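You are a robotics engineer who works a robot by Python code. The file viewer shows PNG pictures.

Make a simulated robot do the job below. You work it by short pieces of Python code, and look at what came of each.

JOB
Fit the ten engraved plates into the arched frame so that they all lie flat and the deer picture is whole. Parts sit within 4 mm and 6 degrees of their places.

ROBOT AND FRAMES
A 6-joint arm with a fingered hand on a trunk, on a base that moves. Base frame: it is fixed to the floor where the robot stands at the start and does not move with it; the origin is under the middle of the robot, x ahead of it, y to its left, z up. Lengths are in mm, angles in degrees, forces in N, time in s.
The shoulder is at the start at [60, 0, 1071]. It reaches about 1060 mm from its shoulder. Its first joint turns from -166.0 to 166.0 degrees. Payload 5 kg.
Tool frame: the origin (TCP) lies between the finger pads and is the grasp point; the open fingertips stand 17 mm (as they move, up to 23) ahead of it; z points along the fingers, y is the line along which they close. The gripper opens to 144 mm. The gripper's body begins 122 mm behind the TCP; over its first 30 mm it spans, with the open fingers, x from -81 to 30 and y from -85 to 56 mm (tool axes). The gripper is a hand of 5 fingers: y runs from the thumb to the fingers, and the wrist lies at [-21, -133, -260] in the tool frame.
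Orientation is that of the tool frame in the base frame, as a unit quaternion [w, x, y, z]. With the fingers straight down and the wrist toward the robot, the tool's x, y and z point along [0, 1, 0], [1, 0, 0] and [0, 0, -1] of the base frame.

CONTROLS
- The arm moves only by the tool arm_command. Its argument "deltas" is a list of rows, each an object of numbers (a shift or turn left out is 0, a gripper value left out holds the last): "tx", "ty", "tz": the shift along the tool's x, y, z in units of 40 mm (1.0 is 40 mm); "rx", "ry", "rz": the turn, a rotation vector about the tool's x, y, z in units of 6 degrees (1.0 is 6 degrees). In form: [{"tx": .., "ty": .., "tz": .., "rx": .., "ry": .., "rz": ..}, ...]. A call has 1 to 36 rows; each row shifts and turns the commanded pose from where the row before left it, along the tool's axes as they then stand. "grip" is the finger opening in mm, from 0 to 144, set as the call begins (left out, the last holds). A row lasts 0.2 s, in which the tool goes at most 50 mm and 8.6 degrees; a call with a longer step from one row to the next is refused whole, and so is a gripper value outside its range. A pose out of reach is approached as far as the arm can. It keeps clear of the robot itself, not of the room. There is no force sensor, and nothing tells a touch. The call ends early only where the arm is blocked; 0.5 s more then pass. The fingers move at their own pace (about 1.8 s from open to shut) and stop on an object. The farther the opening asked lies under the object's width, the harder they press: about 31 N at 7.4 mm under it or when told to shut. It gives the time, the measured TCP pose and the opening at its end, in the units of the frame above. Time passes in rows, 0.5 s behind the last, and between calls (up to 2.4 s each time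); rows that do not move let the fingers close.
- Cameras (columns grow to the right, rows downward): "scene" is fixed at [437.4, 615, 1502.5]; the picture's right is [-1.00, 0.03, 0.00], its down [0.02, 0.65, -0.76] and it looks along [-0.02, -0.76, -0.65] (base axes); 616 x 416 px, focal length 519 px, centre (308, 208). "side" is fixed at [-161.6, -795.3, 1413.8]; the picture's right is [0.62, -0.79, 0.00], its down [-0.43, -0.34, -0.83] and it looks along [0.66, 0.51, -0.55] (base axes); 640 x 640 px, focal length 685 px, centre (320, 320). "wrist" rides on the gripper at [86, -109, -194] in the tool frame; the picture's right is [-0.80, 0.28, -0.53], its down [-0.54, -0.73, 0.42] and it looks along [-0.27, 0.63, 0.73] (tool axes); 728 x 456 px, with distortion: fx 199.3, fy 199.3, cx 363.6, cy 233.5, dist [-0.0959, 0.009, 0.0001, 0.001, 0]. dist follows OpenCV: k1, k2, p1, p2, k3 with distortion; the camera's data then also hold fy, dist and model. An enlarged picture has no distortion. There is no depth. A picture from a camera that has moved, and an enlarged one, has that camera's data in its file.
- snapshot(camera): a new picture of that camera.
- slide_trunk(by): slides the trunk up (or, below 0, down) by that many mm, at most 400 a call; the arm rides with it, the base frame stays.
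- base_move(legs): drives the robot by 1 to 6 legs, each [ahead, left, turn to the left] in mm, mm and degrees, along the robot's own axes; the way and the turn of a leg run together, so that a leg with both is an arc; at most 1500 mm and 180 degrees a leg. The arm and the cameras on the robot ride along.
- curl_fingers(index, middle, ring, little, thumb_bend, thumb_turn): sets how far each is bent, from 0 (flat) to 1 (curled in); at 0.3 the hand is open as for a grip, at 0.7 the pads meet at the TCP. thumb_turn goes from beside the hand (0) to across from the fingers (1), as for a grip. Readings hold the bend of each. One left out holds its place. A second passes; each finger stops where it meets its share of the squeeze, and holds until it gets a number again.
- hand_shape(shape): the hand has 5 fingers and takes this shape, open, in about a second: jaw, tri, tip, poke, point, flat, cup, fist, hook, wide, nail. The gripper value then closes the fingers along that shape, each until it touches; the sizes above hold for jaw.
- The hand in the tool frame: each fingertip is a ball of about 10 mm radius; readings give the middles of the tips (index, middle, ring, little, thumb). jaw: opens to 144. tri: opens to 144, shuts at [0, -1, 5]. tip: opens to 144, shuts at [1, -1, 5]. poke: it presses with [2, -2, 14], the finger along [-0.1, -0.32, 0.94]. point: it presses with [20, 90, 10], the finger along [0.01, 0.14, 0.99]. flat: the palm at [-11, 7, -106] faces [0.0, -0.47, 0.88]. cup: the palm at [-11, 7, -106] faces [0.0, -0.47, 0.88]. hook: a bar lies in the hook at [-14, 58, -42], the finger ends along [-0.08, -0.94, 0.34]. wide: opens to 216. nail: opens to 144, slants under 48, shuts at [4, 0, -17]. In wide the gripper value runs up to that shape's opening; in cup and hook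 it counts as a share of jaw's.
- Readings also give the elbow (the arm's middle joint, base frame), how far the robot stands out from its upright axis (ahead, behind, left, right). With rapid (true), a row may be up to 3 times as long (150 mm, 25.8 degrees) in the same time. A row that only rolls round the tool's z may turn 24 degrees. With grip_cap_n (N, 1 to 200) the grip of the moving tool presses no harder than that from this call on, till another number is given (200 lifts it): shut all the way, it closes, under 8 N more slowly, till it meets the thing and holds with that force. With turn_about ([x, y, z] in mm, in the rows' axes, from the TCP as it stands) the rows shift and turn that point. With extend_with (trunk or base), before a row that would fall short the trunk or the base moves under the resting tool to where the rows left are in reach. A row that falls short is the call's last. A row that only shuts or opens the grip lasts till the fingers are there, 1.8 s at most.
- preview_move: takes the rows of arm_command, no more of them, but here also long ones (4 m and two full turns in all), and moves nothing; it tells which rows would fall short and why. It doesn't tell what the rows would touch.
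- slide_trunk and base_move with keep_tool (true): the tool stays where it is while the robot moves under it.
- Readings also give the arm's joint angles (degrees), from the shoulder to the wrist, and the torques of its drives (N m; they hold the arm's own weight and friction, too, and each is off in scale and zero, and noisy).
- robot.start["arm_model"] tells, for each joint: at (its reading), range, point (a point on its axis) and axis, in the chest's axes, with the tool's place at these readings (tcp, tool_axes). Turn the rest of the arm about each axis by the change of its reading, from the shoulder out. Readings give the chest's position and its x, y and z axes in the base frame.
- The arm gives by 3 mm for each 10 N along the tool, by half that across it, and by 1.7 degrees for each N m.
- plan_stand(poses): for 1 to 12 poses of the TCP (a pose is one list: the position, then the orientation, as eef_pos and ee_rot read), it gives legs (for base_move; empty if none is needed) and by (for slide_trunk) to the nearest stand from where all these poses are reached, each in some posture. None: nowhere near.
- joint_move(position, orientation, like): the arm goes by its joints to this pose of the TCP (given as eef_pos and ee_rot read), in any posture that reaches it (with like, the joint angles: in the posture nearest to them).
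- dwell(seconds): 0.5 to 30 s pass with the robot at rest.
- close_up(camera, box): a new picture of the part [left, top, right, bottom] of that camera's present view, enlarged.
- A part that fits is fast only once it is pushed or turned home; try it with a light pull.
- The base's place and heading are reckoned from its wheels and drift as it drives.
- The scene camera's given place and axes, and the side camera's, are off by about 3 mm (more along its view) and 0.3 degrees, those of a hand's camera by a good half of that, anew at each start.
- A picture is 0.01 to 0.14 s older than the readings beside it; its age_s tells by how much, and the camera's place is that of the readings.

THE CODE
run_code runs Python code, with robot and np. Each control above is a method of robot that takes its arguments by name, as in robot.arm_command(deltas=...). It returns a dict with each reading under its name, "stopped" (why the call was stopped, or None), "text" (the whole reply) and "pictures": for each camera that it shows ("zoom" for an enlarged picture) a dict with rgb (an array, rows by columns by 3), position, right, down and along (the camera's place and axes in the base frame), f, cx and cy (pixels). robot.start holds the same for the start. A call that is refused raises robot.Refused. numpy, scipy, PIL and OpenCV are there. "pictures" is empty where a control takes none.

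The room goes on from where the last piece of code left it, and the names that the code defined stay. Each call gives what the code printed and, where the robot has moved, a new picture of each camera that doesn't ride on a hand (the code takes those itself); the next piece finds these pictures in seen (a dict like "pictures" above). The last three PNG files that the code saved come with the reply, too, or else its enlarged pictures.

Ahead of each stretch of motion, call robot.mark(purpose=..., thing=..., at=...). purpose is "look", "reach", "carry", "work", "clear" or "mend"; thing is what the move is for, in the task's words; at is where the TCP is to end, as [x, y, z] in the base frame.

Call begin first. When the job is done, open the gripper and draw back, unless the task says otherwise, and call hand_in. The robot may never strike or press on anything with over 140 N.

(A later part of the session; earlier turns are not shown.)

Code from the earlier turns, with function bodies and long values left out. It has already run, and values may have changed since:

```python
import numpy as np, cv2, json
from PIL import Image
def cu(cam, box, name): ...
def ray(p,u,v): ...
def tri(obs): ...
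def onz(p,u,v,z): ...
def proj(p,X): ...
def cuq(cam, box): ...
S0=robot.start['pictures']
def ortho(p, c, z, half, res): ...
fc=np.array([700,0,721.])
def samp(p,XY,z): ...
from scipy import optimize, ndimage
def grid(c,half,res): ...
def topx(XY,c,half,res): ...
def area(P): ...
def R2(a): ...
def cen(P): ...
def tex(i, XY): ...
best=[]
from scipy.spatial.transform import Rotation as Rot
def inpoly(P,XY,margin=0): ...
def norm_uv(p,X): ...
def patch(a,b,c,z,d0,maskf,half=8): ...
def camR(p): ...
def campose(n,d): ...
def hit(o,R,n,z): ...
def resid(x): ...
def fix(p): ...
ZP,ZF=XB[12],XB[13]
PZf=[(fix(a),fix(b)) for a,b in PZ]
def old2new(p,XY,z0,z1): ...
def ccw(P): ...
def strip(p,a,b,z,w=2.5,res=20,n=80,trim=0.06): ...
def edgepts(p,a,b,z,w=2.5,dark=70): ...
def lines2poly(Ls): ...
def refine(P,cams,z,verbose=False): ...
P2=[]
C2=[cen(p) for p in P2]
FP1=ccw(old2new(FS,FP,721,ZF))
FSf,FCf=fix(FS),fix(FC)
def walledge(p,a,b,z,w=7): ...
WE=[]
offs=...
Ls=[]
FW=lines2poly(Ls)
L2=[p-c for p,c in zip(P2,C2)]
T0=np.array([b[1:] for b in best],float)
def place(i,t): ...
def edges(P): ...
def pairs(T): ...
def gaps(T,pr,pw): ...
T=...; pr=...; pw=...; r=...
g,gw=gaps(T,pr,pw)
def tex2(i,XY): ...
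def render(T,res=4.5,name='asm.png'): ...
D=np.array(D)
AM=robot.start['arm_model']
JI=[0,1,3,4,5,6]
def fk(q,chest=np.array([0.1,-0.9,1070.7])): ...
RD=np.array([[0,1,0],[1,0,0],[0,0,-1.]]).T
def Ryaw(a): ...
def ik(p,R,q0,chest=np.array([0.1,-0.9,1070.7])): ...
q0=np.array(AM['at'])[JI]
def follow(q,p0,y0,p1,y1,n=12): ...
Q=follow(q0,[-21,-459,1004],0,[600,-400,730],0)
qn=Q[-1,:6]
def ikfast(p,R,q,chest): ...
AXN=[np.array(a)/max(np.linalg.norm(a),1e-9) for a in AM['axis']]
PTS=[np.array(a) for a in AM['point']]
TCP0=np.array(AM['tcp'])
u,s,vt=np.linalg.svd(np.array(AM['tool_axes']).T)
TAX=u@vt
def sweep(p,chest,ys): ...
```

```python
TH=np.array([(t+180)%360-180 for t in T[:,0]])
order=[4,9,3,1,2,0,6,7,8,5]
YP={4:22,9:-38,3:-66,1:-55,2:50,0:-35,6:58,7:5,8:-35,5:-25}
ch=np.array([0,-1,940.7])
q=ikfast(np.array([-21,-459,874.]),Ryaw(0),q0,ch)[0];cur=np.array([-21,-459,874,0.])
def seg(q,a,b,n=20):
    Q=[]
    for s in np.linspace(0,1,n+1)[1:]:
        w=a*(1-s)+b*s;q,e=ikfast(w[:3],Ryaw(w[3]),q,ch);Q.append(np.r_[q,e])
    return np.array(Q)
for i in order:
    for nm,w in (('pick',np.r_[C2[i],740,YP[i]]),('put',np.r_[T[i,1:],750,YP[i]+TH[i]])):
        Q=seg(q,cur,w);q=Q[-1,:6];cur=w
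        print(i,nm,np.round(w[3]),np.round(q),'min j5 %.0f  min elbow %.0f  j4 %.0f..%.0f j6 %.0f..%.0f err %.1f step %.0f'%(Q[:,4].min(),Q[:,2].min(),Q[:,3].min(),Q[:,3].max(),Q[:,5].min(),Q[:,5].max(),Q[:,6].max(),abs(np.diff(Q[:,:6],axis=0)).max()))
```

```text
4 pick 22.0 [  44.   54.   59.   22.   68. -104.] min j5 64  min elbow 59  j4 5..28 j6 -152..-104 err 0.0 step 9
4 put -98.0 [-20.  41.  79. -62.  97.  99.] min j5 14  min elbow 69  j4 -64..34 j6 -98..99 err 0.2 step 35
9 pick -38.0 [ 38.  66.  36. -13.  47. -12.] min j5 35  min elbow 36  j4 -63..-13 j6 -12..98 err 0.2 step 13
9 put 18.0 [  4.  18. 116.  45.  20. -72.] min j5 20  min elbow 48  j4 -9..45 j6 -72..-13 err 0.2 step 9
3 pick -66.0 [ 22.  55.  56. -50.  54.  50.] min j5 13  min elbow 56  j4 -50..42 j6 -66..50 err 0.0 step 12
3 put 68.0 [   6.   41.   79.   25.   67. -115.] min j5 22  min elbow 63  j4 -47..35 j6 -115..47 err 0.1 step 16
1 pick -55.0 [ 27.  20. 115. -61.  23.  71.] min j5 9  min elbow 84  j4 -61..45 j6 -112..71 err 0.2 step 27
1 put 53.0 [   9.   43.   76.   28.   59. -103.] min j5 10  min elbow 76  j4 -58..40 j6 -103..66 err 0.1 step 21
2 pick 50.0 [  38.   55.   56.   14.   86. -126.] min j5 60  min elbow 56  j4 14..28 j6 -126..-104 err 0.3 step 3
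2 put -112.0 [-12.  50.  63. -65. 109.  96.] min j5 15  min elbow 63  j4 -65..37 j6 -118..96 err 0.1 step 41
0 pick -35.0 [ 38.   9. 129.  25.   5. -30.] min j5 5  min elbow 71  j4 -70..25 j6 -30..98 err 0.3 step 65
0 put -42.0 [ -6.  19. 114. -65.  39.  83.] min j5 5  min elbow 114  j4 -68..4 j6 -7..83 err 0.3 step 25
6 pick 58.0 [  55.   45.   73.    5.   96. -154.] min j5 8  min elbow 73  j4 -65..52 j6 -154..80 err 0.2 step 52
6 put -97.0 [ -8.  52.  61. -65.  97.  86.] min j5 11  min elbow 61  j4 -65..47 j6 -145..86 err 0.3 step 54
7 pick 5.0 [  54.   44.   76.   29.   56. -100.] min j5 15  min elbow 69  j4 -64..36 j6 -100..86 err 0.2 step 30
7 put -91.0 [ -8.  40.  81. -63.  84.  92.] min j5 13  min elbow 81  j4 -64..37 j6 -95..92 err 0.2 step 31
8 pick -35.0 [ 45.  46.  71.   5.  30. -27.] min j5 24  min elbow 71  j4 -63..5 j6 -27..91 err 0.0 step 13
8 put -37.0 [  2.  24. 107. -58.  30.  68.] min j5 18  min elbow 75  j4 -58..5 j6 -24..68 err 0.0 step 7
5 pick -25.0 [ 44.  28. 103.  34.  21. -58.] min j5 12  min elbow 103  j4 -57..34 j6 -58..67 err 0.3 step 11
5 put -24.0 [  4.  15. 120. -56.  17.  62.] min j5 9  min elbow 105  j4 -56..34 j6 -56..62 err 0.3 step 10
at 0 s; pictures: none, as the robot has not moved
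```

```python
ST={'r':robot.start}
def quatR(q): return Rot.from_quat([q[1],q[2],q[3],q[0]]).as_matrix()
def pose(r=None):
    r=r or ST['r'];return np.array(r['eef_pos'],float),quatR(r['ee_rot'])
def yawof(R): return np.degrees(np.arctan2(R[1,1],R[0,1]))
def tiltof(R): return np.degrees(Rot.from_matrix(R@Ryaw(yawof(R)).T).as_rotvec())[:2]
def show(r):
    ST['r']=r;p,R=pose(r)
    print('t',r['time'],'stop',r['stopped'],'p',p,'yaw %.2f'%yawof(R),'tilt',tiltof(R),'w',r['width'],'q',r['joint angles'],'chest',r['chest position'])
    print('   tips',r['fingertips'],'tq',r['joint torques'])
    return r
CMD={'p':pose()[0],'R':pose()[1]}
def torows(poses):
    p,R=CMD['p'],CMD['R'];rows=[]
    for p1,R1 in poses:
        d=R.T@(p1-p)/40;w=np.degrees(Rot.from_matrix(R.T@R1).as_rotvec())/6
        rows.append(dict(tx=float(d[0]),ty=float(d[1]),tz=float(d[2]),rx=float(w[0]),ry=float(w[1]),rz=float(w[2])));p,R=p1,R1
    return rows
def run(poses,**kw):
    rows=torows(poses);r=robot.arm_command(deltas=rows,**kw)
    CMD['p'],CMD['R']=poses[-1][0].copy(),poses[-1][1].copy()
    show(r);p,R=pose(r);print('   cmd',CMD['p'],'%.2f'%yawof(CMD['R']),'err',p-CMD['p'],np.degrees(Rot.from_matrix(R@CMD['R'].T).as_rotvec()))
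    if r['stopped']: print(r['text'])
    return r
def sstep(s): s=np.clip(s,0,1);return s*s*(3-2*s)
def trap(s,a=0.25):
    s=np.clip(s,0,1);v=1/(1-a)
    return np.where(s<a,v*s*s/(2*a),np.where(s>1-a,1-v*(1-s)**2/(2*a),v*(s-a/2)))
def arc(p1,R1,ztop=None,n_up=0,n_dn=0,vmax=42,wmax=7.8,nmin=6,dyaw=None):
    # flowing path: rise over the first rows, travel and turn, sink over the last rows
    p0,R0=CMD['p'],CMD['R'];p1=np.array(p1,float)
    y0=yawof(R0);dy=yawof(R1)-y0 if dyaw is None else dyaw
    E0=Rot.from_matrix(Ryaw(y0).T@R0).as_rotvec();E1=Rot.from_matrix(Ryaw(y0+dy).T@R1).as_rotvec()
    nm=int(np.ceil(max(np.linalg.norm(p1-p0)/vmax/0.75,abs(dy)/wmax/0.75,nmin)))
    lead=max(n_up-2,0);tail=max(n_dn-3,0);N=lead+nm+tail;out=[]
    for k in range(1,N+1):
        s=float(trap((k-lead)/nm));p=p0*(1-s)+p1*s
        if ztop is not None:
            up=sstep(k/n_up) if n_up else s;dn=sstep((k-(N-n_dn))/n_dn) if n_dn else s
            p[2]=p0[2]+(ztop-p0[2])*up+(p1[2]-ztop)*dn
        out.append((p,Ryaw(y0+dy*s)@Rot.from_rotvec(E0*(1-s)+E1*s).as_matrix()))
    return out
robot.mark(purpose='reach',thing='engraved plate (bottom-left corner)',at=[float(C2[4][0]),float(C2[4][1]),728.])
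show(robot.slide_trunk(by=-150))
show(robot.hand_shape(shape='tip'))
CMD['p'],CMD['R']=pose()
path=arc(np.r_[C2[4],756],Ryaw(20),ztop=815,n_up=0,n_dn=8)
print(len(path),np.array([p for p,R in path])[::3])
print(robot.preview_move(deltas=torows(path))['text'])
```

```text
t 2.3 stop None p [ -19.7 -459.1  854.7] yaw 0.00 tilt [0. 0.] w 143.7 q [114.0, 16.3, 0.0, 98.5, 2.6, 100.6, -154.4] chest [-1.0, -1.3, 923.6]
   tips [[8.4, 81.0, 4.4], [-16.9, 81.8, 6.1], [-39.0, 82.2, 0.3], [-61.2, 80.2, -26.5], [0.1, -83.8, 2.4]] tq [0.24, -22.1, -0.53, -12.69, 2.38, 1.8, -0.04]
t 3.2 stop None p [ -19.8 -459.1  854.4] yaw -0.16 tilt [0. 0.] w 136.2 q [114.0, 16.3, 0.0, 98.6, 2.6, 100.5, -154.4] chest [-1.0, -1.4, 923.6]
   tips [[0.0, 80.8, 3.9], [-12.6, -4.6, -60.8], [-35.7, -10.4, -72.0], [-52.9, -12.2, -80.9], [0.1, -83.8, 2.4]] tq [-0.52, -23.2, -0.13, -13.39, 2.26, 1.82, 0.02]
28 [[ -16.26 -458.89  854.2 ]
 [  36.83 -455.76  851.22]
 [ 148.1  -449.21  844.98]
 [ 270.2  -442.02  838.13]
 [ 392.31 -434.83  831.27]
 [ 514.41 -427.63  824.42]
 [ 625.68 -421.08  818.18]
 [ 678.77 -417.95  805.98]
 [ 682.31 -417.74  774.67]
 [ 682.31 -417.74  756.  ]]
every row is in reach
fingertips at the last pose, as now bent (base frame): [[758.0, -388.0, 752.0], [682.0, -429.0, 823.0], [685.0, -452.0, 834.0], [689.0, -468.0, 843.0], [604.0, -444.0, 753.0]]
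at 4 s; pictures: scene, side
```

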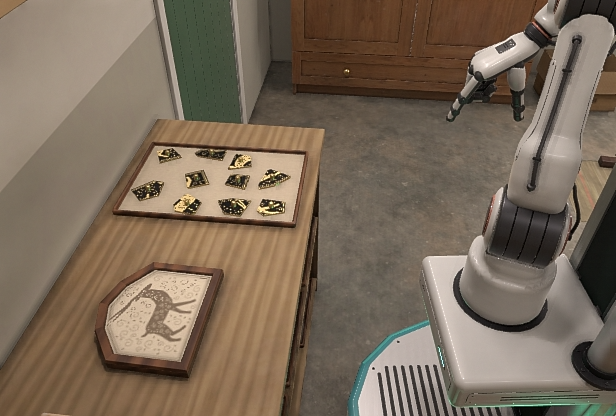

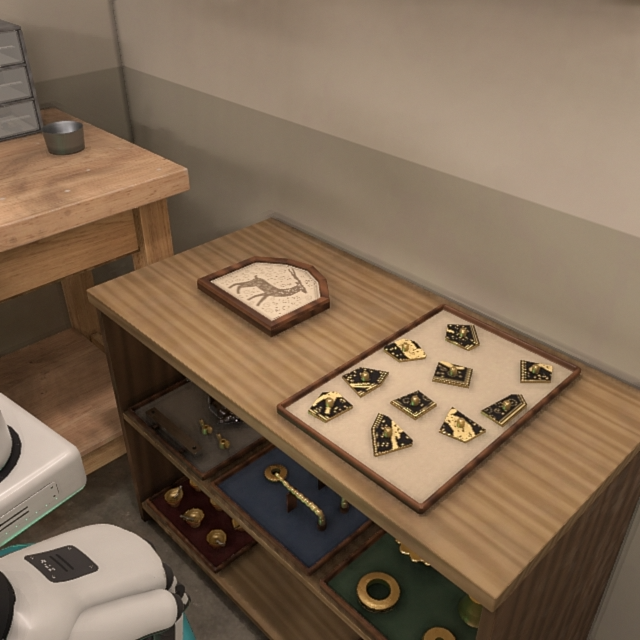

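```python
CMD['p']=np.array([-20.2,-459.2,854.5]);CMD['R']=Ryaw(0)
path=arc(np.r_[C2[4],754],Ryaw(20),ztop=815,n_up=0,n_dn=8)
r=run(path,grip=26)
def zoomat(cam,X,half):
    p=S0[cam];u,v=proj(fix(p),np.array(X,float))
    if cam=='side': return fix(cuq(cam,[u-half,v-half,u+half,v+half]))
    return fix(cuq(cam,[u-half*1.48*0.72,v-half*0.72,u+half*1.48*0.72,v+half*0.72]))
def wzoom(box):
    return robot.close_up(camera='wrist',box=box)['pictures']['zoom']
a=zoomat('side',np.r_[C2[4],740],35);b=zoomat('scene',np.r_[C2[4],740],35)
w=robot.snapshot(camera='wrist')['pictures']['wrist'];wz=wzoom([300,210,460,310])
print({k:v for k,v in wz.items() if k!='rgb'})
def side_by(*ims):
    h=max(i.shape[0] for i in ims);return np.hstack([np.pad(i,((0,h-i.shape[0]),(0,0),(0,0))) for i in ims])
Image.fromarray(side_by(a['rgb'],b['rgb'])).save('v1.png');Image.fromarray(side_by(w['rgb'],wz['rgb'])).save('v2.png')
```

```text
t 12.7 stop None p [ 682.8 -417.   754.5] yaw 19.95 tilt [0.13 0.19] w 26.0 q [43.8, 50.6, 0.0, 59.2, 20.3, 68.8, -100.2] chest [1.3, -0.3, 923.3]
   tips [[1.3, 22.5, 5.8], [-12.1, -5.4, -67.0], [-35.0, -9.9, -78.8], [-51.4, -12.6, -88.1], [-0.2, -25.7, 3.7]] tq [-0.2, -36.07, -0.5, -15.26, 2.1, 0.51, 0.01]
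   cmd [ 682.31 -417.74  754.  ] 20.00 err [0.49 0.74 0.5 ] [ 0.13  0.19 -0.05]
{'position': array([ 552. , -373.5,  948.3]), 'right': array([ 0.54, -0.65,  0.53]), 'down': array([-0.5 , -0.76, -0.42]), 'along': array([ 0.68, -0.04, -0.73]), 'f': 873.0, 'cx': 287.7, 'cy': 105.4, 'age_s': 0.034}
at 13 s; pictures: scene, side, v1.png, v2.png
```

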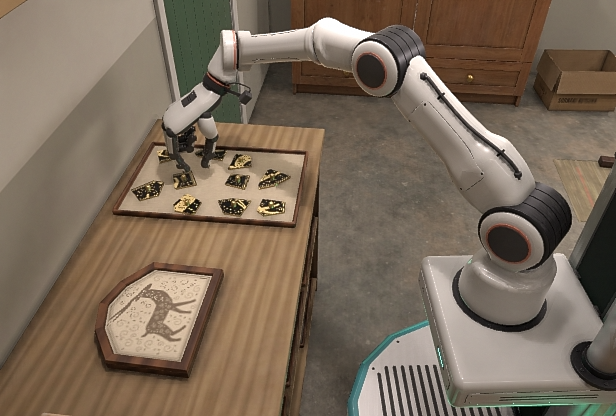

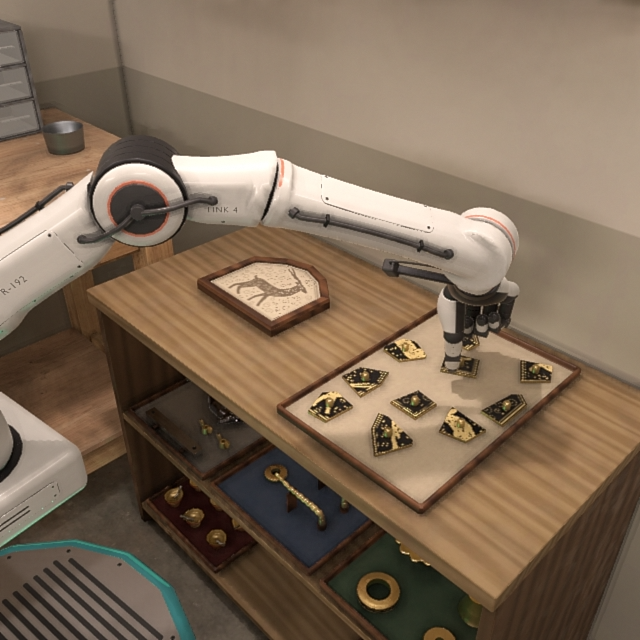

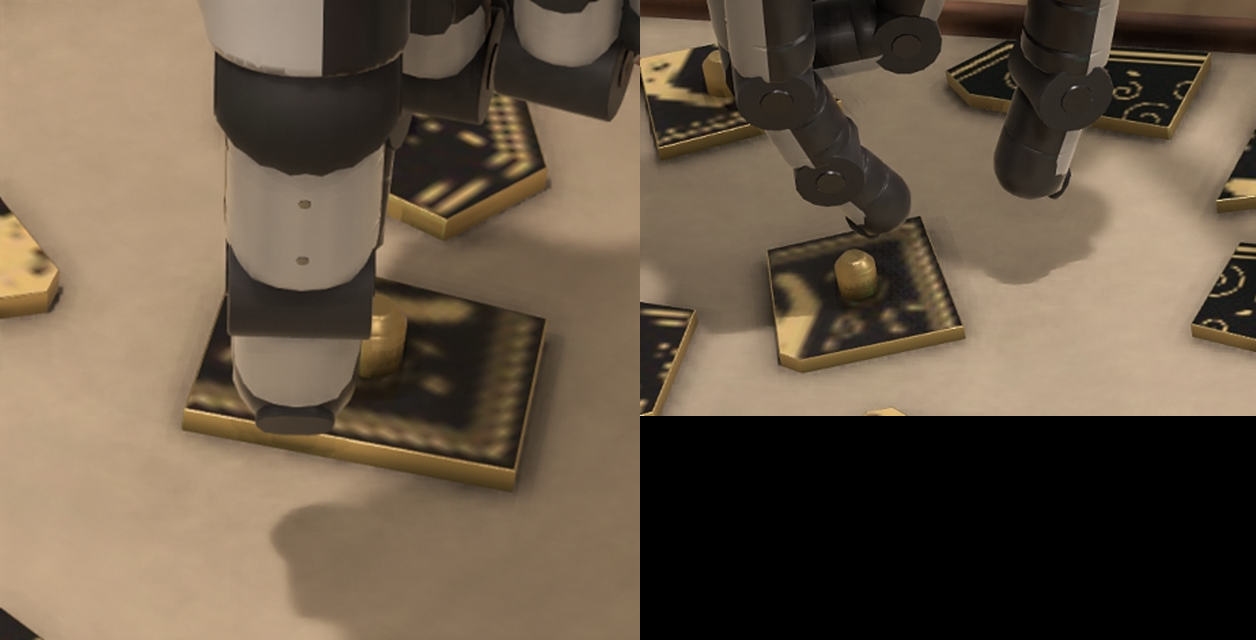

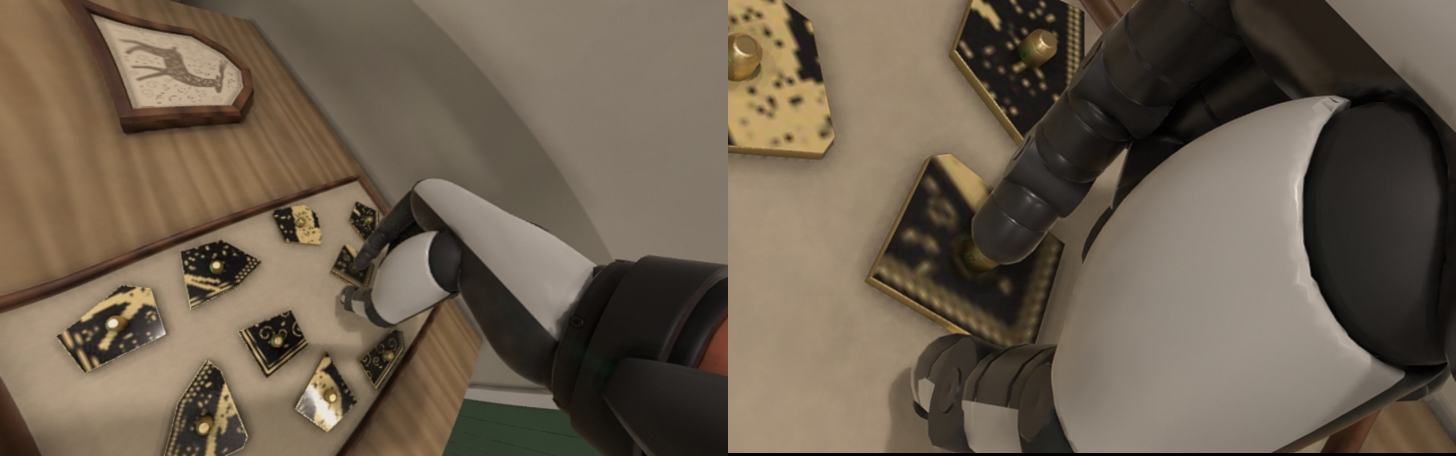

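```python
RES=5
def mkgrid(x0,x1,y0,y1):
    xs=np.arange(x0,x1,1/RES);ys=np.arange(y0,y1,1/RES);return np.stack(np.meshgrid(xs,ys,indexing='ij'),-1)
def gray(a): return (0.5*a[...,0]+0.5*a[...,1]).astype(np.float32)
OBJ={}
for i in range(10):
    G=mkgrid(L2[i][:,0].min()-12,L2[i][:,0].max()+12,L2[i][:,1].min()-12,L2[i][:,1].max()+12)
    XY=G+C2[i];a=gray(samp(PZf[i][0],XY,ZP));b=gray(samp(PZf[i][1],XY,ZP))
    def hid(cam):
        v=C2[i]-cam['position'][:2];v=v/(cam['position'][2]-ZP)*12
        t=np.clip((G@v)/(v@v),0,1);return np.linalg.norm(G-t[...,None]*v,axis=-1)<7.2
    ha,hb=hid(PZf[i][0]),hid(PZf[i][1]);m=inpoly(L2[i],G,0.7);both=m&~ha&~hb
    k=np.polyfit(b[both],a[both],1);b=np.polyval(k,b)
    OBJ[i]=dict(G=G,T=np.where(ha,b,np.where(hb,a,(a+b)/2)).astype(np.float32),M=m&~(ha&hb),knob=True,half=7)
G=mkgrid(590,810,-125,125)
FSh=fix(cuq('side',[208,252,322,332]))
a=gray(samp(FSf,G,ZF));b=gray(samp(FCf,G,ZF));m=inpoly(FW,G,6.5);k=np.polyfit(b[m],a[m],1)
OBJ['F']=dict(G=G,T=((a+np.polyval(k,b))/2).astype(np.float32),M=m,knob=False,half=9)
POSE={i:(np.eye(3),np.r_[C2[i],ZP]) for i in range(10)};POSE['F']=(np.eye(3),np.array([0,0,ZF]))
def cR(p): return np.array([p['right'],p['down'],p['along']],float)
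def segdist_ray(o,X,A,B):
    # distance between sight lines o->X and segment A-B (sampled)
    D=X-o;D=D/np.linalg.norm(D,axis=-1,keepdims=True);best=np.full(X.shape[:-1],1e9)
    for s in np.linspace(0,1,max(2,int(np.linalg.norm(B-A)/3)+1)):
        v=A*(1-s)+B*s-o;best=np.minimum(best,np.sqrt(np.maximum(v@v-(D@v)**2,0)))
    return best
def match(key,po,cam,rng=2.0,thr=0.85,occ=(),hide=None):
    ob=OBJ[key];G=ob['G'];R,t=po
    X=G@R[:,:2].T+t;uv=proj(cam,X).astype(np.float32);h,w=cam['rgb'].shape[:2]
    if 'g' not in cam: cam['g']=gray(cam['rgb'].astype(np.float32))
    I=cv2.remap(cam['g'],uv[...,0]-.5,uv[...,1]-.5,cv2.INTER_LINEAR)
    M=ob['M']&(uv[...,0]>3)&(uv[...,0]<w-3)&(uv[...,1]>3)&(uv[...,1]<h-3)
    if M.sum()<100: return []
    o=np.array(cam['position'],float);occ=list(occ)
    if ob['knob']: occ.append((t,t+R[:,2]*9,7.3))
    Xs=X[::3,::3];bad=np.zeros(Xs.shape[:2],bool)
    for A,B,rad in occ: bad|=segdist_ray(o,Xs,A,B)<rad
    M&=~np.kron(bad,np.ones((3,3),bool))[:M.shape[0],:M.shape[1]]
    if hide is not None: M&=~hide(X)
    I=cv2.GaussianBlur(I,(0,0),1.0);Tm=cv2.GaussianBlur(ob['T'],(0,0),1.0)
    H=ob['half']*RES;s=int(rng*RES);out=[]
    for r0 in range(H+s,G.shape[0]-H-s,H):
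        for c0 in range(H+s,G.shape[1]-H-s,H):
            m=M[r0-H:r0+H,c0-H:c0+H]
            if m.mean()<0.35: continue
            tp=Tm[r0-H:r0+H,c0-H:c0+H]
            if tp[m].std()<(7 if ob['knob'] else 4): continue
            sc=cv2.matchTemplate(I[r0-H-s:r0+H+s,c0-H-s:c0+H+s],tp,cv2.TM_CCOEFF_NORMED,mask=m.astype(np.float32))
            sc=np.nan_to_num(sc,nan=-1,posinf=-1,neginf=-1);a,b=np.unravel_index(sc.argmax(),sc.shape)
            if sc[a,b]<thr or sc[a,b]>1.001 or not(0<a<2*s and 0<b<2*s): continue
            z=sc[a-1:a+2,b-1:b+2].astype(float);g=np.array([z[2,1]-z[0,1],z[1,2]-z[1,0]])/2
            xy=(z[2,2]+z[0,0]-z[0,2]-z[2,0])/4;Hs=-np.array([[z[2,1]+z[0,1]-2*z[1,1],xy],[xy,z[1,2]+z[1,0]-2*z[1,1]]])
            ev,V=np.linalg.eigh(Hs)
            if ev[0]<=1e-5: continue
            dd=np.linalg.solve(Hs,g)
            if abs(dd).max()>1.5: continue
            d=(np.array([a-s,b-s])+dd)/RES
            gy,gx=np.gradient(tp);wt=(gx**2+gy**2)*m
            c=(G[r0-H:r0+H,c0-H:c0+H]*wt[...,None]).sum((0,1))/wt.sum()
            sig=np.sqrt(0.03**2+((1-sc[a,b]+0.004)/ev)*0.03/RES**2)
            f=lambda q:norm_uv(cam,R[:,:2]@q+t)
            n=f(c+d);J=np.stack([f(c+d+[1,0])-n,f(c+d+[0,1])-n],1)
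            out.append(dict(key=key,c=np.r_[c,0],n=n,W=(V/sig).T@np.linalg.inv(J),d=d,ncc=sc[a,b]))
    return out
def pack(ms): return (np.array([m['c'] for m in ms]),np.array([m['n'] for m in ms]),np.array([m['W'] for m in ms]))
def rres(Xw,n,W,o,Rc):
    Y=(Xw-o)@Rc.T;return np.einsum('nij,nj->ni',W,Y[:,:2]/Y[:,2:]-n).ravel()
def setcam(p,o,Rc):
    p.update(position=o,right=Rc[0],down=Rc[1],along=Rc[2]);return p
def orth(R): u,s,vt=np.linalg.svd(R);return u@vt
def rv(v): return Rot.from_rotvec(np.radians(v)).as_matrix()
def loccam(views,keys,o,Rc,rngs=(6,2,1),occ=(),hideF=None,verbose=True):
    for rng in rngs:
        ms=[]
        for v in views:
            setcam(v,o,Rc)
            for k in keys: ms+=match(k,POSE[k],v,rng,thr=0.8 if rng>2 else 0.88,occ=occ,hide=hideF if k=='F' else None)
        c,n,W=pack(ms);Xw=np.array([POSE[m['key']][0]@m['c']+POSE[m['key']][1] for m in ms])
        f=lambda x:rres(Xw,n,W,o+x[:3],Rc@rv(x[3:]).T)
        x=optimize.least_squares(lambda x:f(x)/8,np.zeros(6),loss='soft_l1').x
        r=optimize.least_squares(f,x,loss='cauchy',f_scale=1.5);o,Rc=o+r.x[:3],Rc@rv(r.x[3:]).T
    if verbose: print(' cam n',len(ms),{k:sum(m['key']==k for m in ms) for k in keys if any(m['key']==k for m in ms)},'med res %.2f'%np.median(abs(r.fun)),'sd',np.sqrt(np.diag(np.linalg.inv(r.jac.T@r.jac))))
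    for v in views: setcam(v,o,Rc)
    return o,Rc,ms
views=[wzoom(b) for b in ([40,230,280,380],[230,190,400,296],[220,295,420,420],[90,15,260,121])]
o0,Rc0=np.array(views[0]['position'],float),orth(cR(views[0]))
p,R=pose();HE0=(R.T@(o0-p),Rc0@R);print(HE0)
o,Rc,ms=loccam(views,list(range(10))+['F'],o0,Rc0)
print('shift',o-o0,np.degrees(Rot.from_matrix(Rc.T@Rc0).as_rotvec()))
Rt=Rc.T@HE0[1];pt=o-Rt@HE0[0];print('tcp in W',pt,pt-p,yawof(Rt),tiltof(Rt))
OBS=[dict(r=ST['r'],o=o,Rc=Rc,o0=o0,Rc0=Rc0)]
def circ(cam,X,rad,im,col=(255,0,0)):
    uv=proj(cam,X);cv2.circle(im,tuple(np.int32((uv-.5)*16)),int(16*rad*cam['f']/((X-cam['position'])@cam['along'])),col,1,cv2.LINE_AA,4)
tips=np.array(ST['r']['fingertips'])[[0,4]]
ims=[];setcam(wz,o,Rc)
b2=zoomat('scene',np.r_[C2[4],748],22);a2=zoomat('side',np.r_[C2[4],748],25)
for cam in (a2,b2,wz):
    im=(255*(cam['rgb']/255.)**0.6).astype(np.uint8).copy()
    for tp in tips: circ(cam,p+R@tp,10,im);circ(cam,pt+Rt@tp,10,im,(0,255,0))
    ims.append(im)
Image.fromarray(side_by(*ims[:2])).save('v1.png');Image.fromarray(cv2.resize(ims[2][100:,100:450],None,fx=2,fy=2,interpolation=cv2.INTER_CUBIC)).save('v2.png')
```

```text
(array([  86.15, -108.55, -193.27]), array([[-0.8 ,  0.28, -0.53],
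       [-0.54, -0.72,  0.42],
       [-0.27,  0.63,  0.73]]))
 cam n 792 {0: 54, 1: 88, 2: 61, 3: 53, 5: 73, 6: 36, 7: 34, 8: 50, 'F': 343} med res 0.62 sd [0.01 0.01 0.01 0.   0.   0.  ]
shift [-2.75 -1.05  0.58] [-0.23 -0.04 -0.19]
tcp in W [ 680.05 -419.25  755.36] [-2.75 -2.25  0.86] 19.76472173879063 [-0.1   0.14]
at 13 s; pictures: v1.png, v2.png
```

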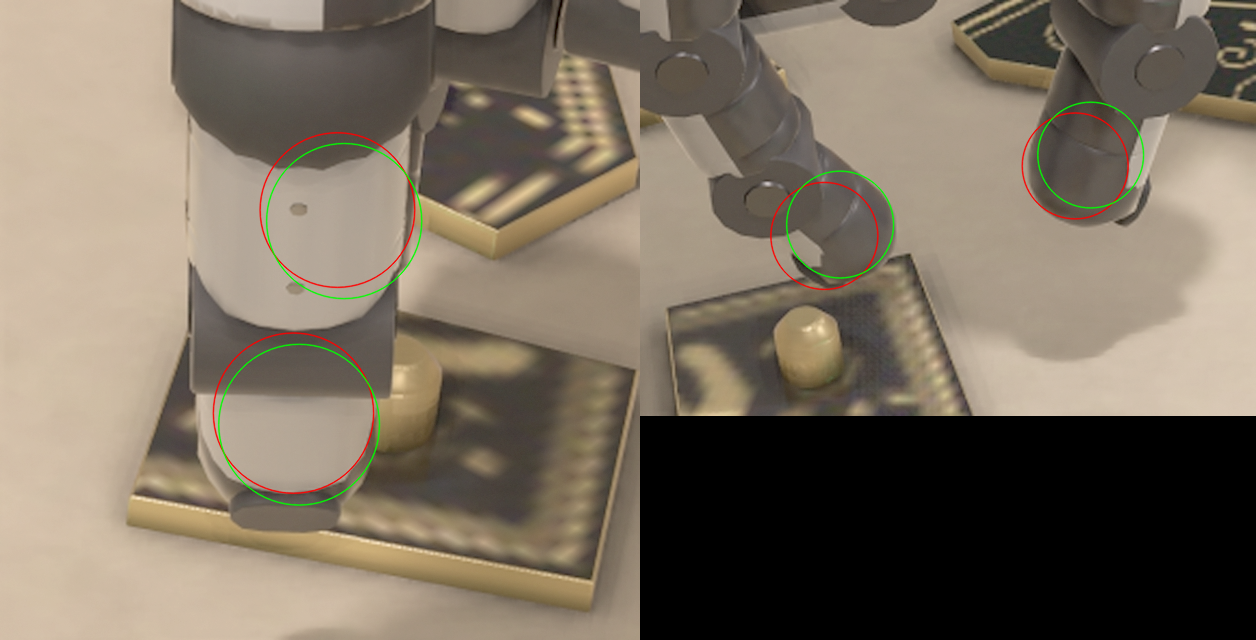

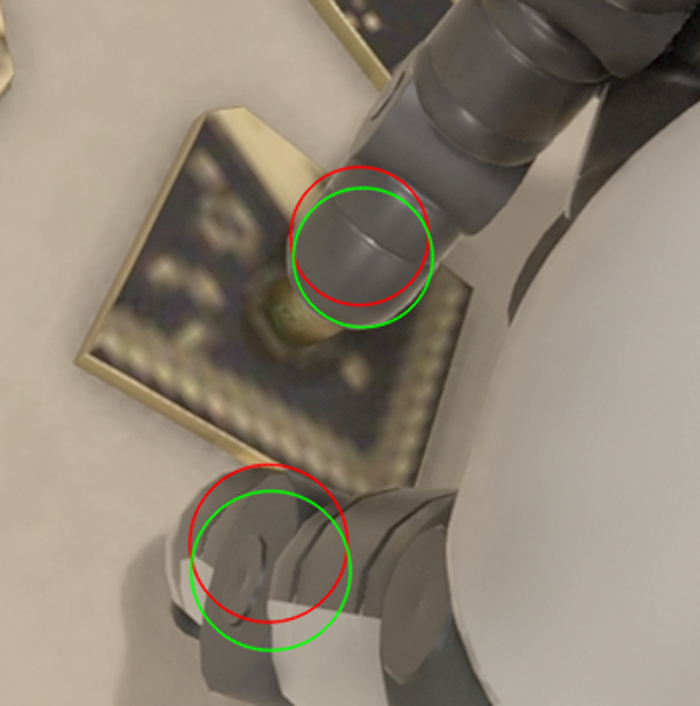

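```python
pt_true=pt+[0.2,1.4,-0.6]
HE=[Rt.T@(o-pt_true),HE0[1].copy()]   # camera position in tool, camera axes in tool
def toolW(o,Rc):
    Rt=Rc.T@HE[1];return o-Rt@HE[0],Rt
PIN=np.array([0.7,-1.1,16.9])  # knob foot in tool frame
def line(p1,R1,n,ease=True):
    p0,R0=CMD['p'],CMD['R'];w=Rot.from_matrix(R0.T@R1).as_rotvec();out=[]
    for k in range(1,n+1):
        s=float(sstep(k/n)) if ease else k/n;out.append((p0*(1-s)+p1*s,R0@Rot.from_rotvec(w*s).as_matrix()))
    return out
def descend(d,dR=np.eye(3),n=5,nxy=3):
    p0,R0=CMD['p'],CMD['R'];w=Rot.from_matrix(dR).as_rotvec();out=[]
    for k in range(1,n+1):
        s=float(sstep(k/nxy));sz=float(np.sin(np.pi/2*sstep(k/n)**0.8))
        out.append((p0+np.array([d[0]*s,d[1]*s,d[2]*sz]),Rot.from_rotvec(w*s).as_matrix()@R0))
    return out
pw_,Rw_=toolW(o,Rc)
d=np.r_[C2[4],ZP+0.3]-(pw_+Rw_@PIN);print(d)
r=run(descend(d))
def wguess():
    p,R=pose();pw=p+DW;return pw+R@HE[0],HE[1]@R.T
DW=pt_true-p
def look_wrist(boxes,keys,occ=(),hideF=None,rngs=(6,2,1)):
    global DW
    views=[wzoom(b) for b in boxes];o,Rc=wguess()
    o,Rc,ms=loccam(views,keys,o,Rc,rngs=rngs,occ=occ,hideF=hideF)
    pw,Rw=toolW(o,Rc);p,R=pose();DW=pw-p
    print(' tcpW',pw,'yaw %.2f'%yawof(Rw),'tilt',tiltof(Rw),'W-read',DW,'W-cmd',pw-CMD['p'])
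    OBS.append(dict(r=ST['r'],o=o,Rc=Rc,cmd=(CMD['p'].copy(),CMD['R'].copy())))
    return views,pw,Rw
views,pw_,Rw_=look_wrist([[20,200,260,350],[230,170,400,276],[200,285,400,410]],[0,1,2,3,5,6,7,8])
print('knob foot in tool',Rw_.T@(np.r_[C2[4],ZP]-pw_))
b2=zoomat('scene',np.r_[C2[4],722],22);a2=zoomat('side',np.r_[C2[4],722],25);wz=setcam(wzoom([305,235,410,301]),OBS[-1]['o'],OBS[-1]['Rc'])
def gam(c): return (255*(c['rgb']/255.)**0.6).astype(np.uint8).copy()
tips=np.array(ST['r']['fingertips'])[[0,4]];ims=[]
for cam in (a2,b2,wz):
    im=gam(cam)
    for tp,rad in zip(tips,(10.4,11.3)): circ(cam,pw_+Rw_@tp,rad,im,(0,255,0))
    ims.append(im)
Image.fromarray(side_by(*ims[:2])).save('v1.png');Image.fromarray(ims[2]).save('v2.png')
```

```text
[  3.37  -0.15 -25.67]
t 13.8 stop None p [ 686.4 -418.2  729.7] yaw 19.95 tilt [0.13 0.19] w 26.0 q [43.6, 52.5, 0.0, 59.3, 21.9, 66.7, -101.0] chest [1.2, -0.3, 923.3]
   tips [[0.3, 21.9, 5.9], [-12.1, -5.4, -67.0], [-35.0, -9.9, -78.8], [-51.4, -12.6, -88.1], [-0.2, -25.7, 3.7]] tq [-1.17, -36.76, -0.51, -14.05, 2.32, 0.43, -0.1]
   cmd [ 685.67 -417.89  728.33] 20.00 err [ 0.73 -0.31  1.37] [ 0.13  0.19 -0.05]
 cam n 391 {0: 50, 1: 95, 2: 61, 3: 45, 5: 55, 6: 12, 7: 29, 8: 44} med res 0.49 sd [0.01 0.02 0.01 0.   0.   0.  ]
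 tcpW [ 683.38 -418.16  730.03] yaw 19.77 tilt [-0.09  0.1 ] W-read [-3.02  0.04  0.33] W-cmd [-2.3  -0.27  1.7 ]
knob foot in tool [ 0.77 -0.82 18.14]
at 14 s; pictures: scene, side, v1.png, v2.png
```

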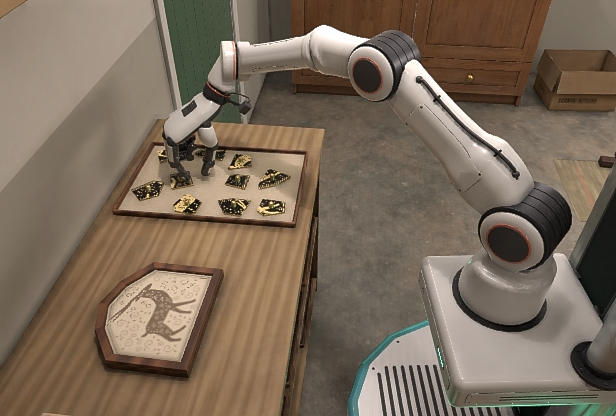

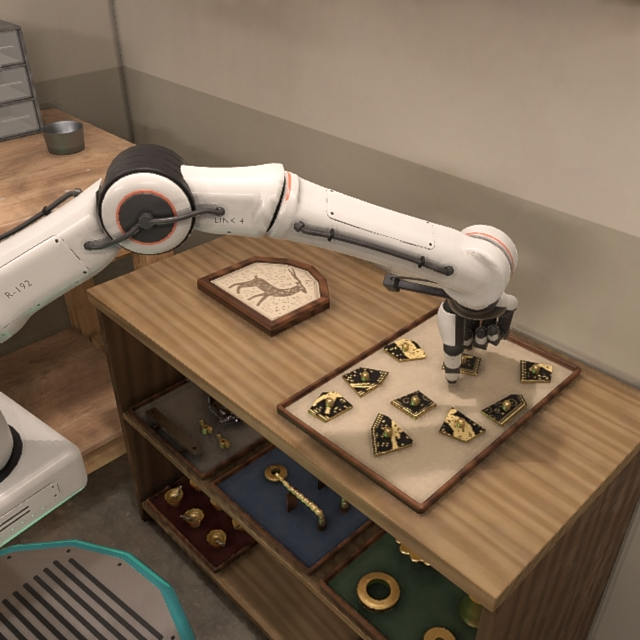

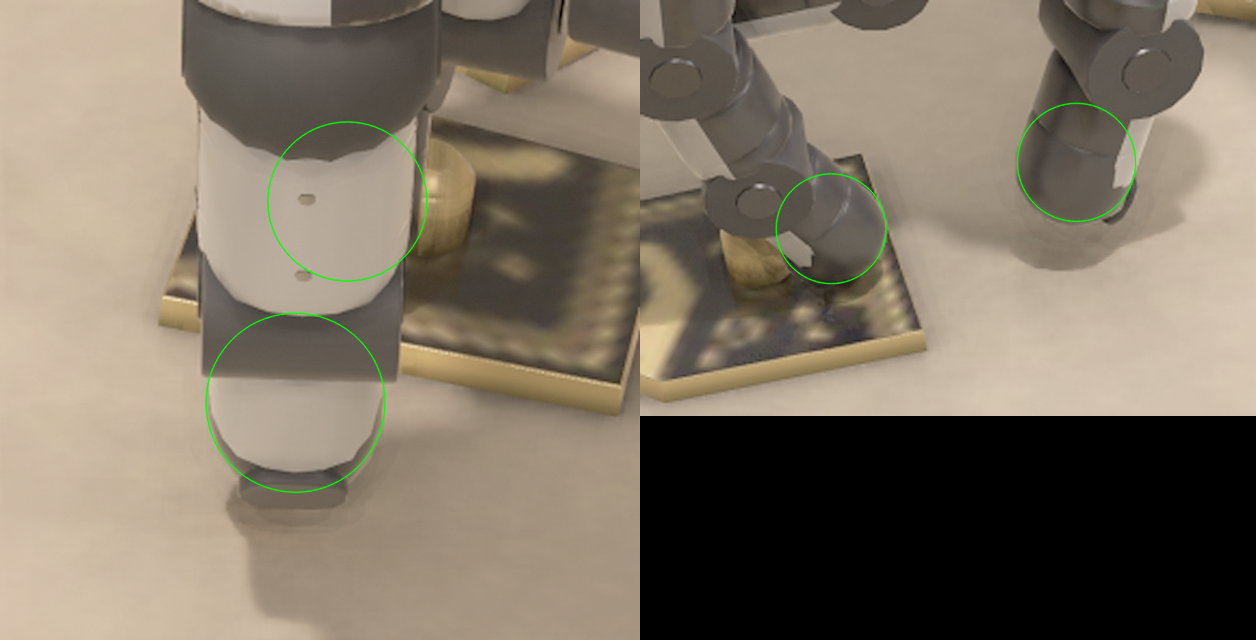

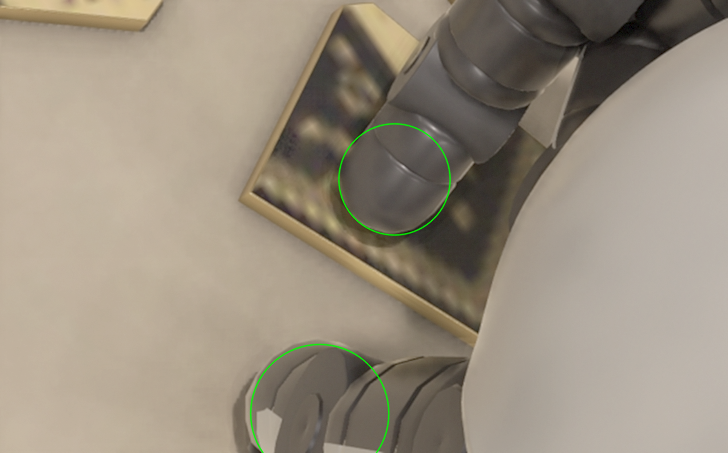

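```python
def Rz(a): return Rot.from_euler('z',a,degrees=True).as_matrix()
def yawP(R): return np.degrees(np.arctan2(R[1,0],R[0,0]))
def tiltP(R): return np.degrees([-np.arcsin(R[1,2]),np.arcsin(R[0,2])])
def fingers(pw,Rw,r=None):
    tp=np.array((r or ST['r'])['fingertips'],float);I,Tb=tp[0],tp[4];W=lambda v:pw+Rw@np.array(v,float)
    I1=I+[0,12,-16];I2=I+[2,22,-42];I3=I+[5,28,-95];T1=Tb+[0,-13,-28];T2=Tb+[0,-14,-70];T3=np.array([-5,-45,-105])
    return [(W(I),W(I1),12),(W(I1),W(I2),13),(W(I2),W(I3),15),(W(Tb),W(T1),13),(W(T1),W(T2),16),(W(T2),W(T3),20)]
def locobj(key,po,cams,dof=6,rngs=(3,1.5,1),occ=(),hide=None,prior=None,verbose=True,thr=0.88):
    R,t=po
    for rng in rngs:
        ms=[];parts=[]
        for cam in cams:
            m=match(key,(R,t),cam,rng,thr=0.8 if rng>2 else thr,occ=occ,hide=hide);ms.append(len(m))
            if m: parts.append((pack(m),np.array(cam['position'],float),cR(cam)))
        if sum(ms)<3:
            if verbose: print(' obj',key,'NOT FOUND',ms)
            return None
        piv=R@(np.r_[FW.mean(0),0] if key=='F' else np.zeros(3))+t
        def mk(x):
            x=np.array([x[0],x[1],0,0,0,x[2]]) if dof==3 else x
            D=rv(x[3:]);return D@R,piv+x[:3]+D@(t-piv)
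        def f(x):
            R1,t1=mk(x);e=[rres(c@R1.T+t1,n,W,o,Rc) for (c,n,W),o,Rc in parts]
            return np.concatenate(e+[x/5])
        x=optimize.least_squares(lambda x:f(x)/6,np.zeros(dof),loss='soft_l1').x
        r=optimize.least_squares(f,x,loss='cauchy',f_scale=1.5);R,t=mk(r.x)
    if verbose: print(' obj',key,'n',ms,'t',t,'yaw %.2f'%yawP(R),'tilt',tiltP(R),'res %.2f'%np.median(abs(r.fun)),'sd',np.sqrt(np.diag(np.linalg.inv(r.jac.T@r.jac))))
    return R,t
def search(i,cam,c,z,span=45,angs=range(-40,41,3)):
    ob=OBJ[i];xs=np.arange(-span-55,span+55,0.5);G=np.stack(np.meshgrid(xs,xs,indexing='ij'),-1)
    I=cv2.GaussianBlur(gray(samp(cam,G+c,z)),(0,0),1.5);g=np.arange(-48,48,0.5);g=np.stack(np.meshgrid(g,g,indexing='ij'),-1);rs=[]
    Tb=cv2.GaussianBlur(np.where(inpoly(L2[i],ob['G']),ob['T'],190).astype(np.float32),(0,0),3.5)
    for a in angs:
        q=g@R2(-a).T;ij=((q-ob['G'][0,0])*RES).astype(np.float32)
        tp=cv2.remap(Tb,ij[...,1],ij[...,0],cv2.INTER_LINEAR);m=(inpoly(L2[i],q,-3)&(np.linalg.norm(q,axis=-1)>9)).astype(np.float32)
        sc=np.nan_to_num(cv2.matchTemplate(I,tp,cv2.TM_CCOEFF_NORMED,mask=m),nan=-1,posinf=-1,neginf=-1);sc[sc>1]=-1
        u,v=np.unravel_index(sc.argmax(),sc.shape);rs.append((sc[u,v],a,c[0]+xs[u]+48,c[1]+xs[v]+48))
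    b=max(rs);print(' search',np.array(b));return Rz(b[1]),np.array([b[2],b[3],z])
occ=fingers(pw_,Rw_)
c=np.array([716,-410.])
cs=[zoomat('side',np.r_[c,ZP],45),zoomat('scene',np.r_[c,ZP],36),setcam(wzoom([305,225,420,297]),OBS[-1]['o'],OBS[-1]['Rc'])]
po=search(4,cs[1],c,ZP,span=20)
po=locobj(4,po,cs,occ=occ,rngs=(5,2,1))
POSE[4]=locobj(4,po,cs,occ=occ,dof=6,rngs=(1,))
def fixedviews(X,hs=45,hc=34): return [zoomat('side',X,hs),zoomat('scene',X,hc)]
for i in range(10):
    if i!=4: 
        po=locobj(i,POSE[i],fixedviews(POSE[i][1]),dof=3,occ=occ,rngs=(2,1))
def frameviews(): return [fix(cuq('side',[200,240,335,340])),fix(cuq('scene',[100,266,224,368]))]
locobj('F',POSE['F'],frameviews(),dof=3,rngs=(2,1))
def overlay(cams,items,name='v1.png'):
    ims=[]
    for cam in cams:
        im=gam(cam)
        for X,col in items: cv2.polylines(im,[np.int32((proj(cam,X)-.5)*16)],True,col,1,cv2.LINE_AA,4)
        ims.append(im)
    Image.fromarray(side_by(*ims)).save(name)
def outl(i,po): return L2[i]@po[0][:,:2].T+po[1]
overlay(cs,[(outl(4,POSE[4]),(0,255,0))])
```

```text
search [   0.8   -1.   719.5 -414.5]
 obj 4 n [28, 35, 30] t [ 719.82 -414.33  711.81] yaw -1.01 tilt [-0.03 -0.1 ] res 0.74 sd [0.01 0.01 0.01 0.03 0.03 0.02]
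 obj 4 n [28, 34, 30] t [ 719.82 -414.33  711.81] yaw -1.01 tilt [-0.03 -0.1 ] res 0.73 sd [0.01 0.01 0.01 0.03 0.03 0.02]
 obj 0 n [56, 53] t [ 493.34 -304.83  711.89] yaw -0.00 tilt [-0.  0.] res 0.61 sd [0.   0.01 0.01]
 obj 1 n [64, 66] t [ 581.13 -311.26  711.89] yaw 0.00 tilt [-0.  0.] res 0.49 sd [0.   0.   0.01]
 obj 2 n [60, 59] t [ 690.94 -319.54  711.89] yaw -0.00 tilt [-0.  0.] res 0.36 sd [0.   0.   0.01]
 obj 3 n [0, 67] t [ 792.62 -377.06  711.89] yaw -0.00 tilt [-0.  0.] res 0.22 sd [0.   0.   0.01]
 obj 5 n [47, 41] t [ 578.25 -407.31  711.89] yaw 0.01 tilt [-0.  0.] res 0.44 sd [0.01 0.   0.01]
 obj 6 n [64, 62] t [ 493.01 -413.2   711.89] yaw -0.00 tilt [-0.  0.] res 0.60 sd [0.   0.   0.01]
 obj 7 n [53, 55] t [ 576.72 -488.31  711.89] yaw -0.01 tilt [-0.  0.] res 0.44 sd [0.01 0.01 0.01]
 obj 8 n [50, 20] t [ 655.87 -525.12  711.89] yaw -0.00 tilt [-0.  0.] res 0.17 sd [0.01 0.   0.01]
 obj 9 n [43, 17] t [ 771.09 -523.19  711.89] yaw 0.01 tilt [-0.  0.] res 0.26 sd [0.01 0.01 0.02]
 obj F n [346, 346] t [ -0.    -0.   717.86] yaw 0.00 tilt [-0.  0.] res 0.20 sd [0. 0. 0.]
at 14 s; pictures: v1.png
```

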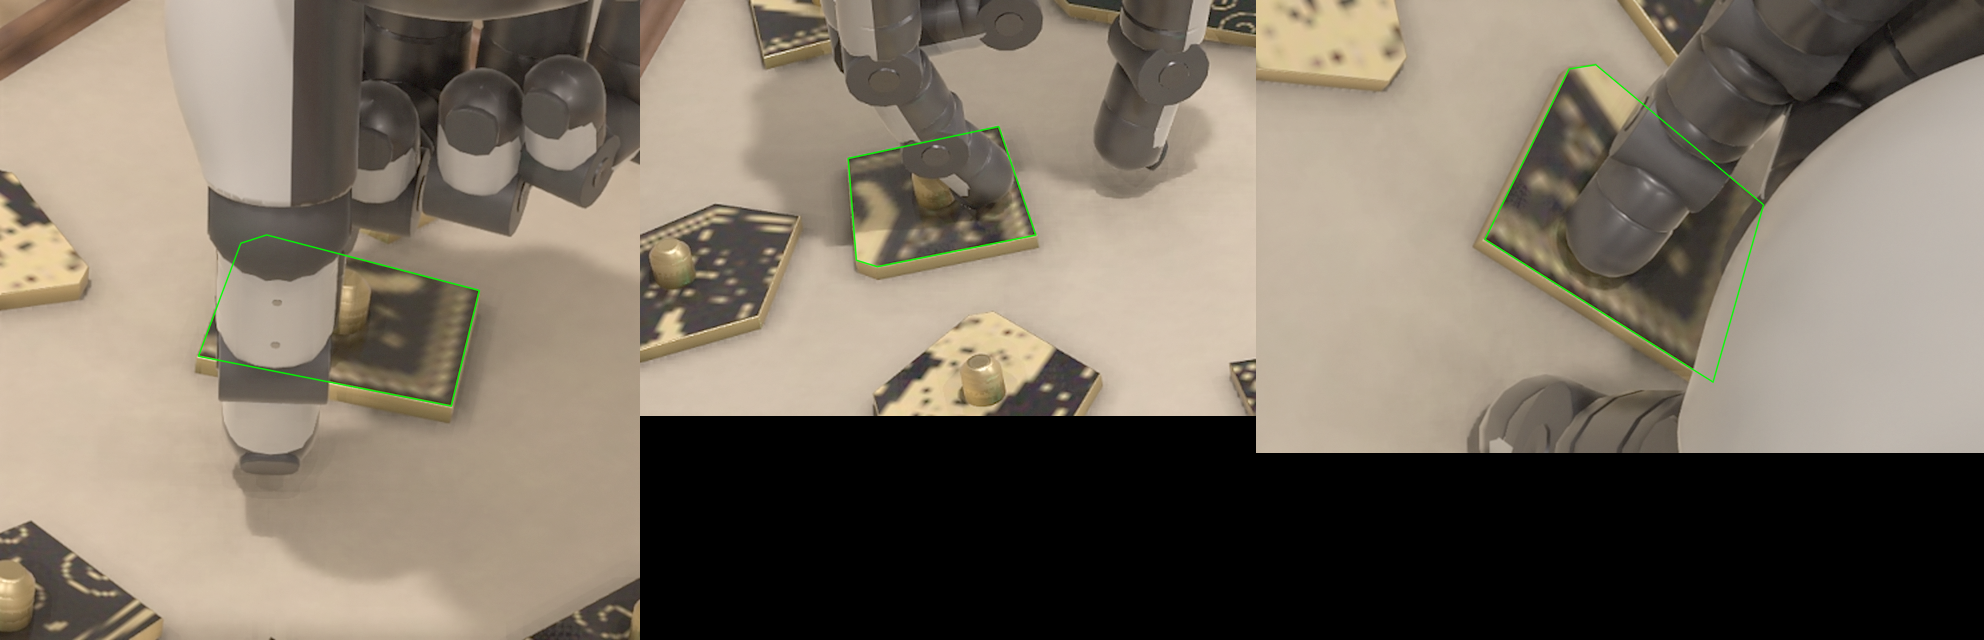

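```python
import os
fs=sorted(os.listdir('.'));print(fs[-75:])
im=Image.open([f for f in fs if 'zoom' in f][-1]);print(im.info)
```

```text
['.link', '.mark', '.new', '.shown', 'asm.png', 'fz_scene.png', 'fz_side.png', 'knob.png', 'knobs.png', 'now.json', 'o_frame.png', 'o_scene.png', 'o_side.png', 'pics', 'printed.txt', 'scene_frame.png', 'scene_p1.png', 'scene_tray.png', 'side_frame.png', 'side_hand.png', 'side_p1.png', 'side_tray.png', 'strips.png', 'v1.png', 'v2.png', 'wrist0.png']
Traceback (most recent call last):
  File "code22", line 4, in <module>
    im=Image.open([f for f in fs if 'zoom' in f][-1]);print(im.info)
                  ~~~~~~~~~~~~~~~~~~~~~~~~~~~~~~^^^^
IndexError: list index out of range
at 14 s; pictures: none, as the robot has not moved
```

```python
tgt=POSE[4][1].copy();tgt[2]=ZP
d=tgt+[0,0,21]-(pw_+Rw_@PIN);print(d)
robot.mark(purpose='mend',thing='engraved plate (bottom-left corner)',at=[float(x) for x in CMD['p']+d])
p0=CMD['p'].copy();R0=CMD['R'].copy()
rel=[(-1.5,0,5),(-1.5,0,14),(3,0.3,21),(0.35*d[0],0.35*d[1],24),(0.7*d[0],0.7*d[1],24),(0.93*d[0],0.93*d[1],22.5),tuple(d)]
r=run([(p0+np.array(v),R0) for v in rel])
WB=[[20,200,260,350],[230,170,400,276],[200,285,400,410]]
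views,pw_,Rw_=look_wrist(WB,[0,1,2,3,5,6,7,8])
occ=fingers(pw_,Rw_)
cs=fixedviews(POSE[4][1])+[setcam(wzoom([300,225,415,297]),OBS[-1]['o'],OBS[-1]['Rc'])]
POSE[4]=locobj(4,POSE[4],cs,occ=occ,rngs=(5,2,1))
print('knob foot in tool',Rw_.T@(POSE[4][1]-pw_))
overlay(cs,[(outl(4,POSE[4]),(0,255,0))])
```

```text
[37.74  3.56 19.76]
t 15.5 stop None p [ 724.3 -413.3  747.8] yaw 19.95 tilt [0.13 0.19] w 26.9 q [41.2, 57.6, 0.0, 47.7, 17.3, 71.5, -95.6] chest [1.6, -0.4, 923.3]
   tips [[-0.3, 22.7, 5.6], [-12.1, -5.4, -67.0], [-35.0, -9.9, -78.8], [-51.4, -12.6, -88.1], [-0.2, -25.7, 3.7]] tq [0.2, -39.76, -0.5, -15.23, 2.25, 0.25, -0.04]
   cmd [ 723.42 -414.33  748.1 ] 20.00 err [ 0.88  1.03 -0.3 ] [ 0.13  0.19 -0.05]
 cam n 338 {0: 16, 1: 84, 2: 67, 3: 50, 5: 65, 7: 5, 8: 51} med res 0.48 sd [0.02 0.02 0.01 0.   0.   0.  ]
 tcpW [ 721.37 -413.52  747.38] yaw 19.79 tilt [0.   0.36] W-read [-2.93 -0.22 -0.42] W-cmd [-2.05  0.81 -0.72]
 obj 4 n [49, 55, 39] t [ 719.7  -414.41  711.9 ] yaw -1.07 tilt [-0.    0.02] res 0.59 sd [0.01 0.01 0.01 0.02 0.02 0.02]
knob foot in tool [-0.35 -1.65 35.49]
at 16 s; pictures: scene, side, v1.png
```

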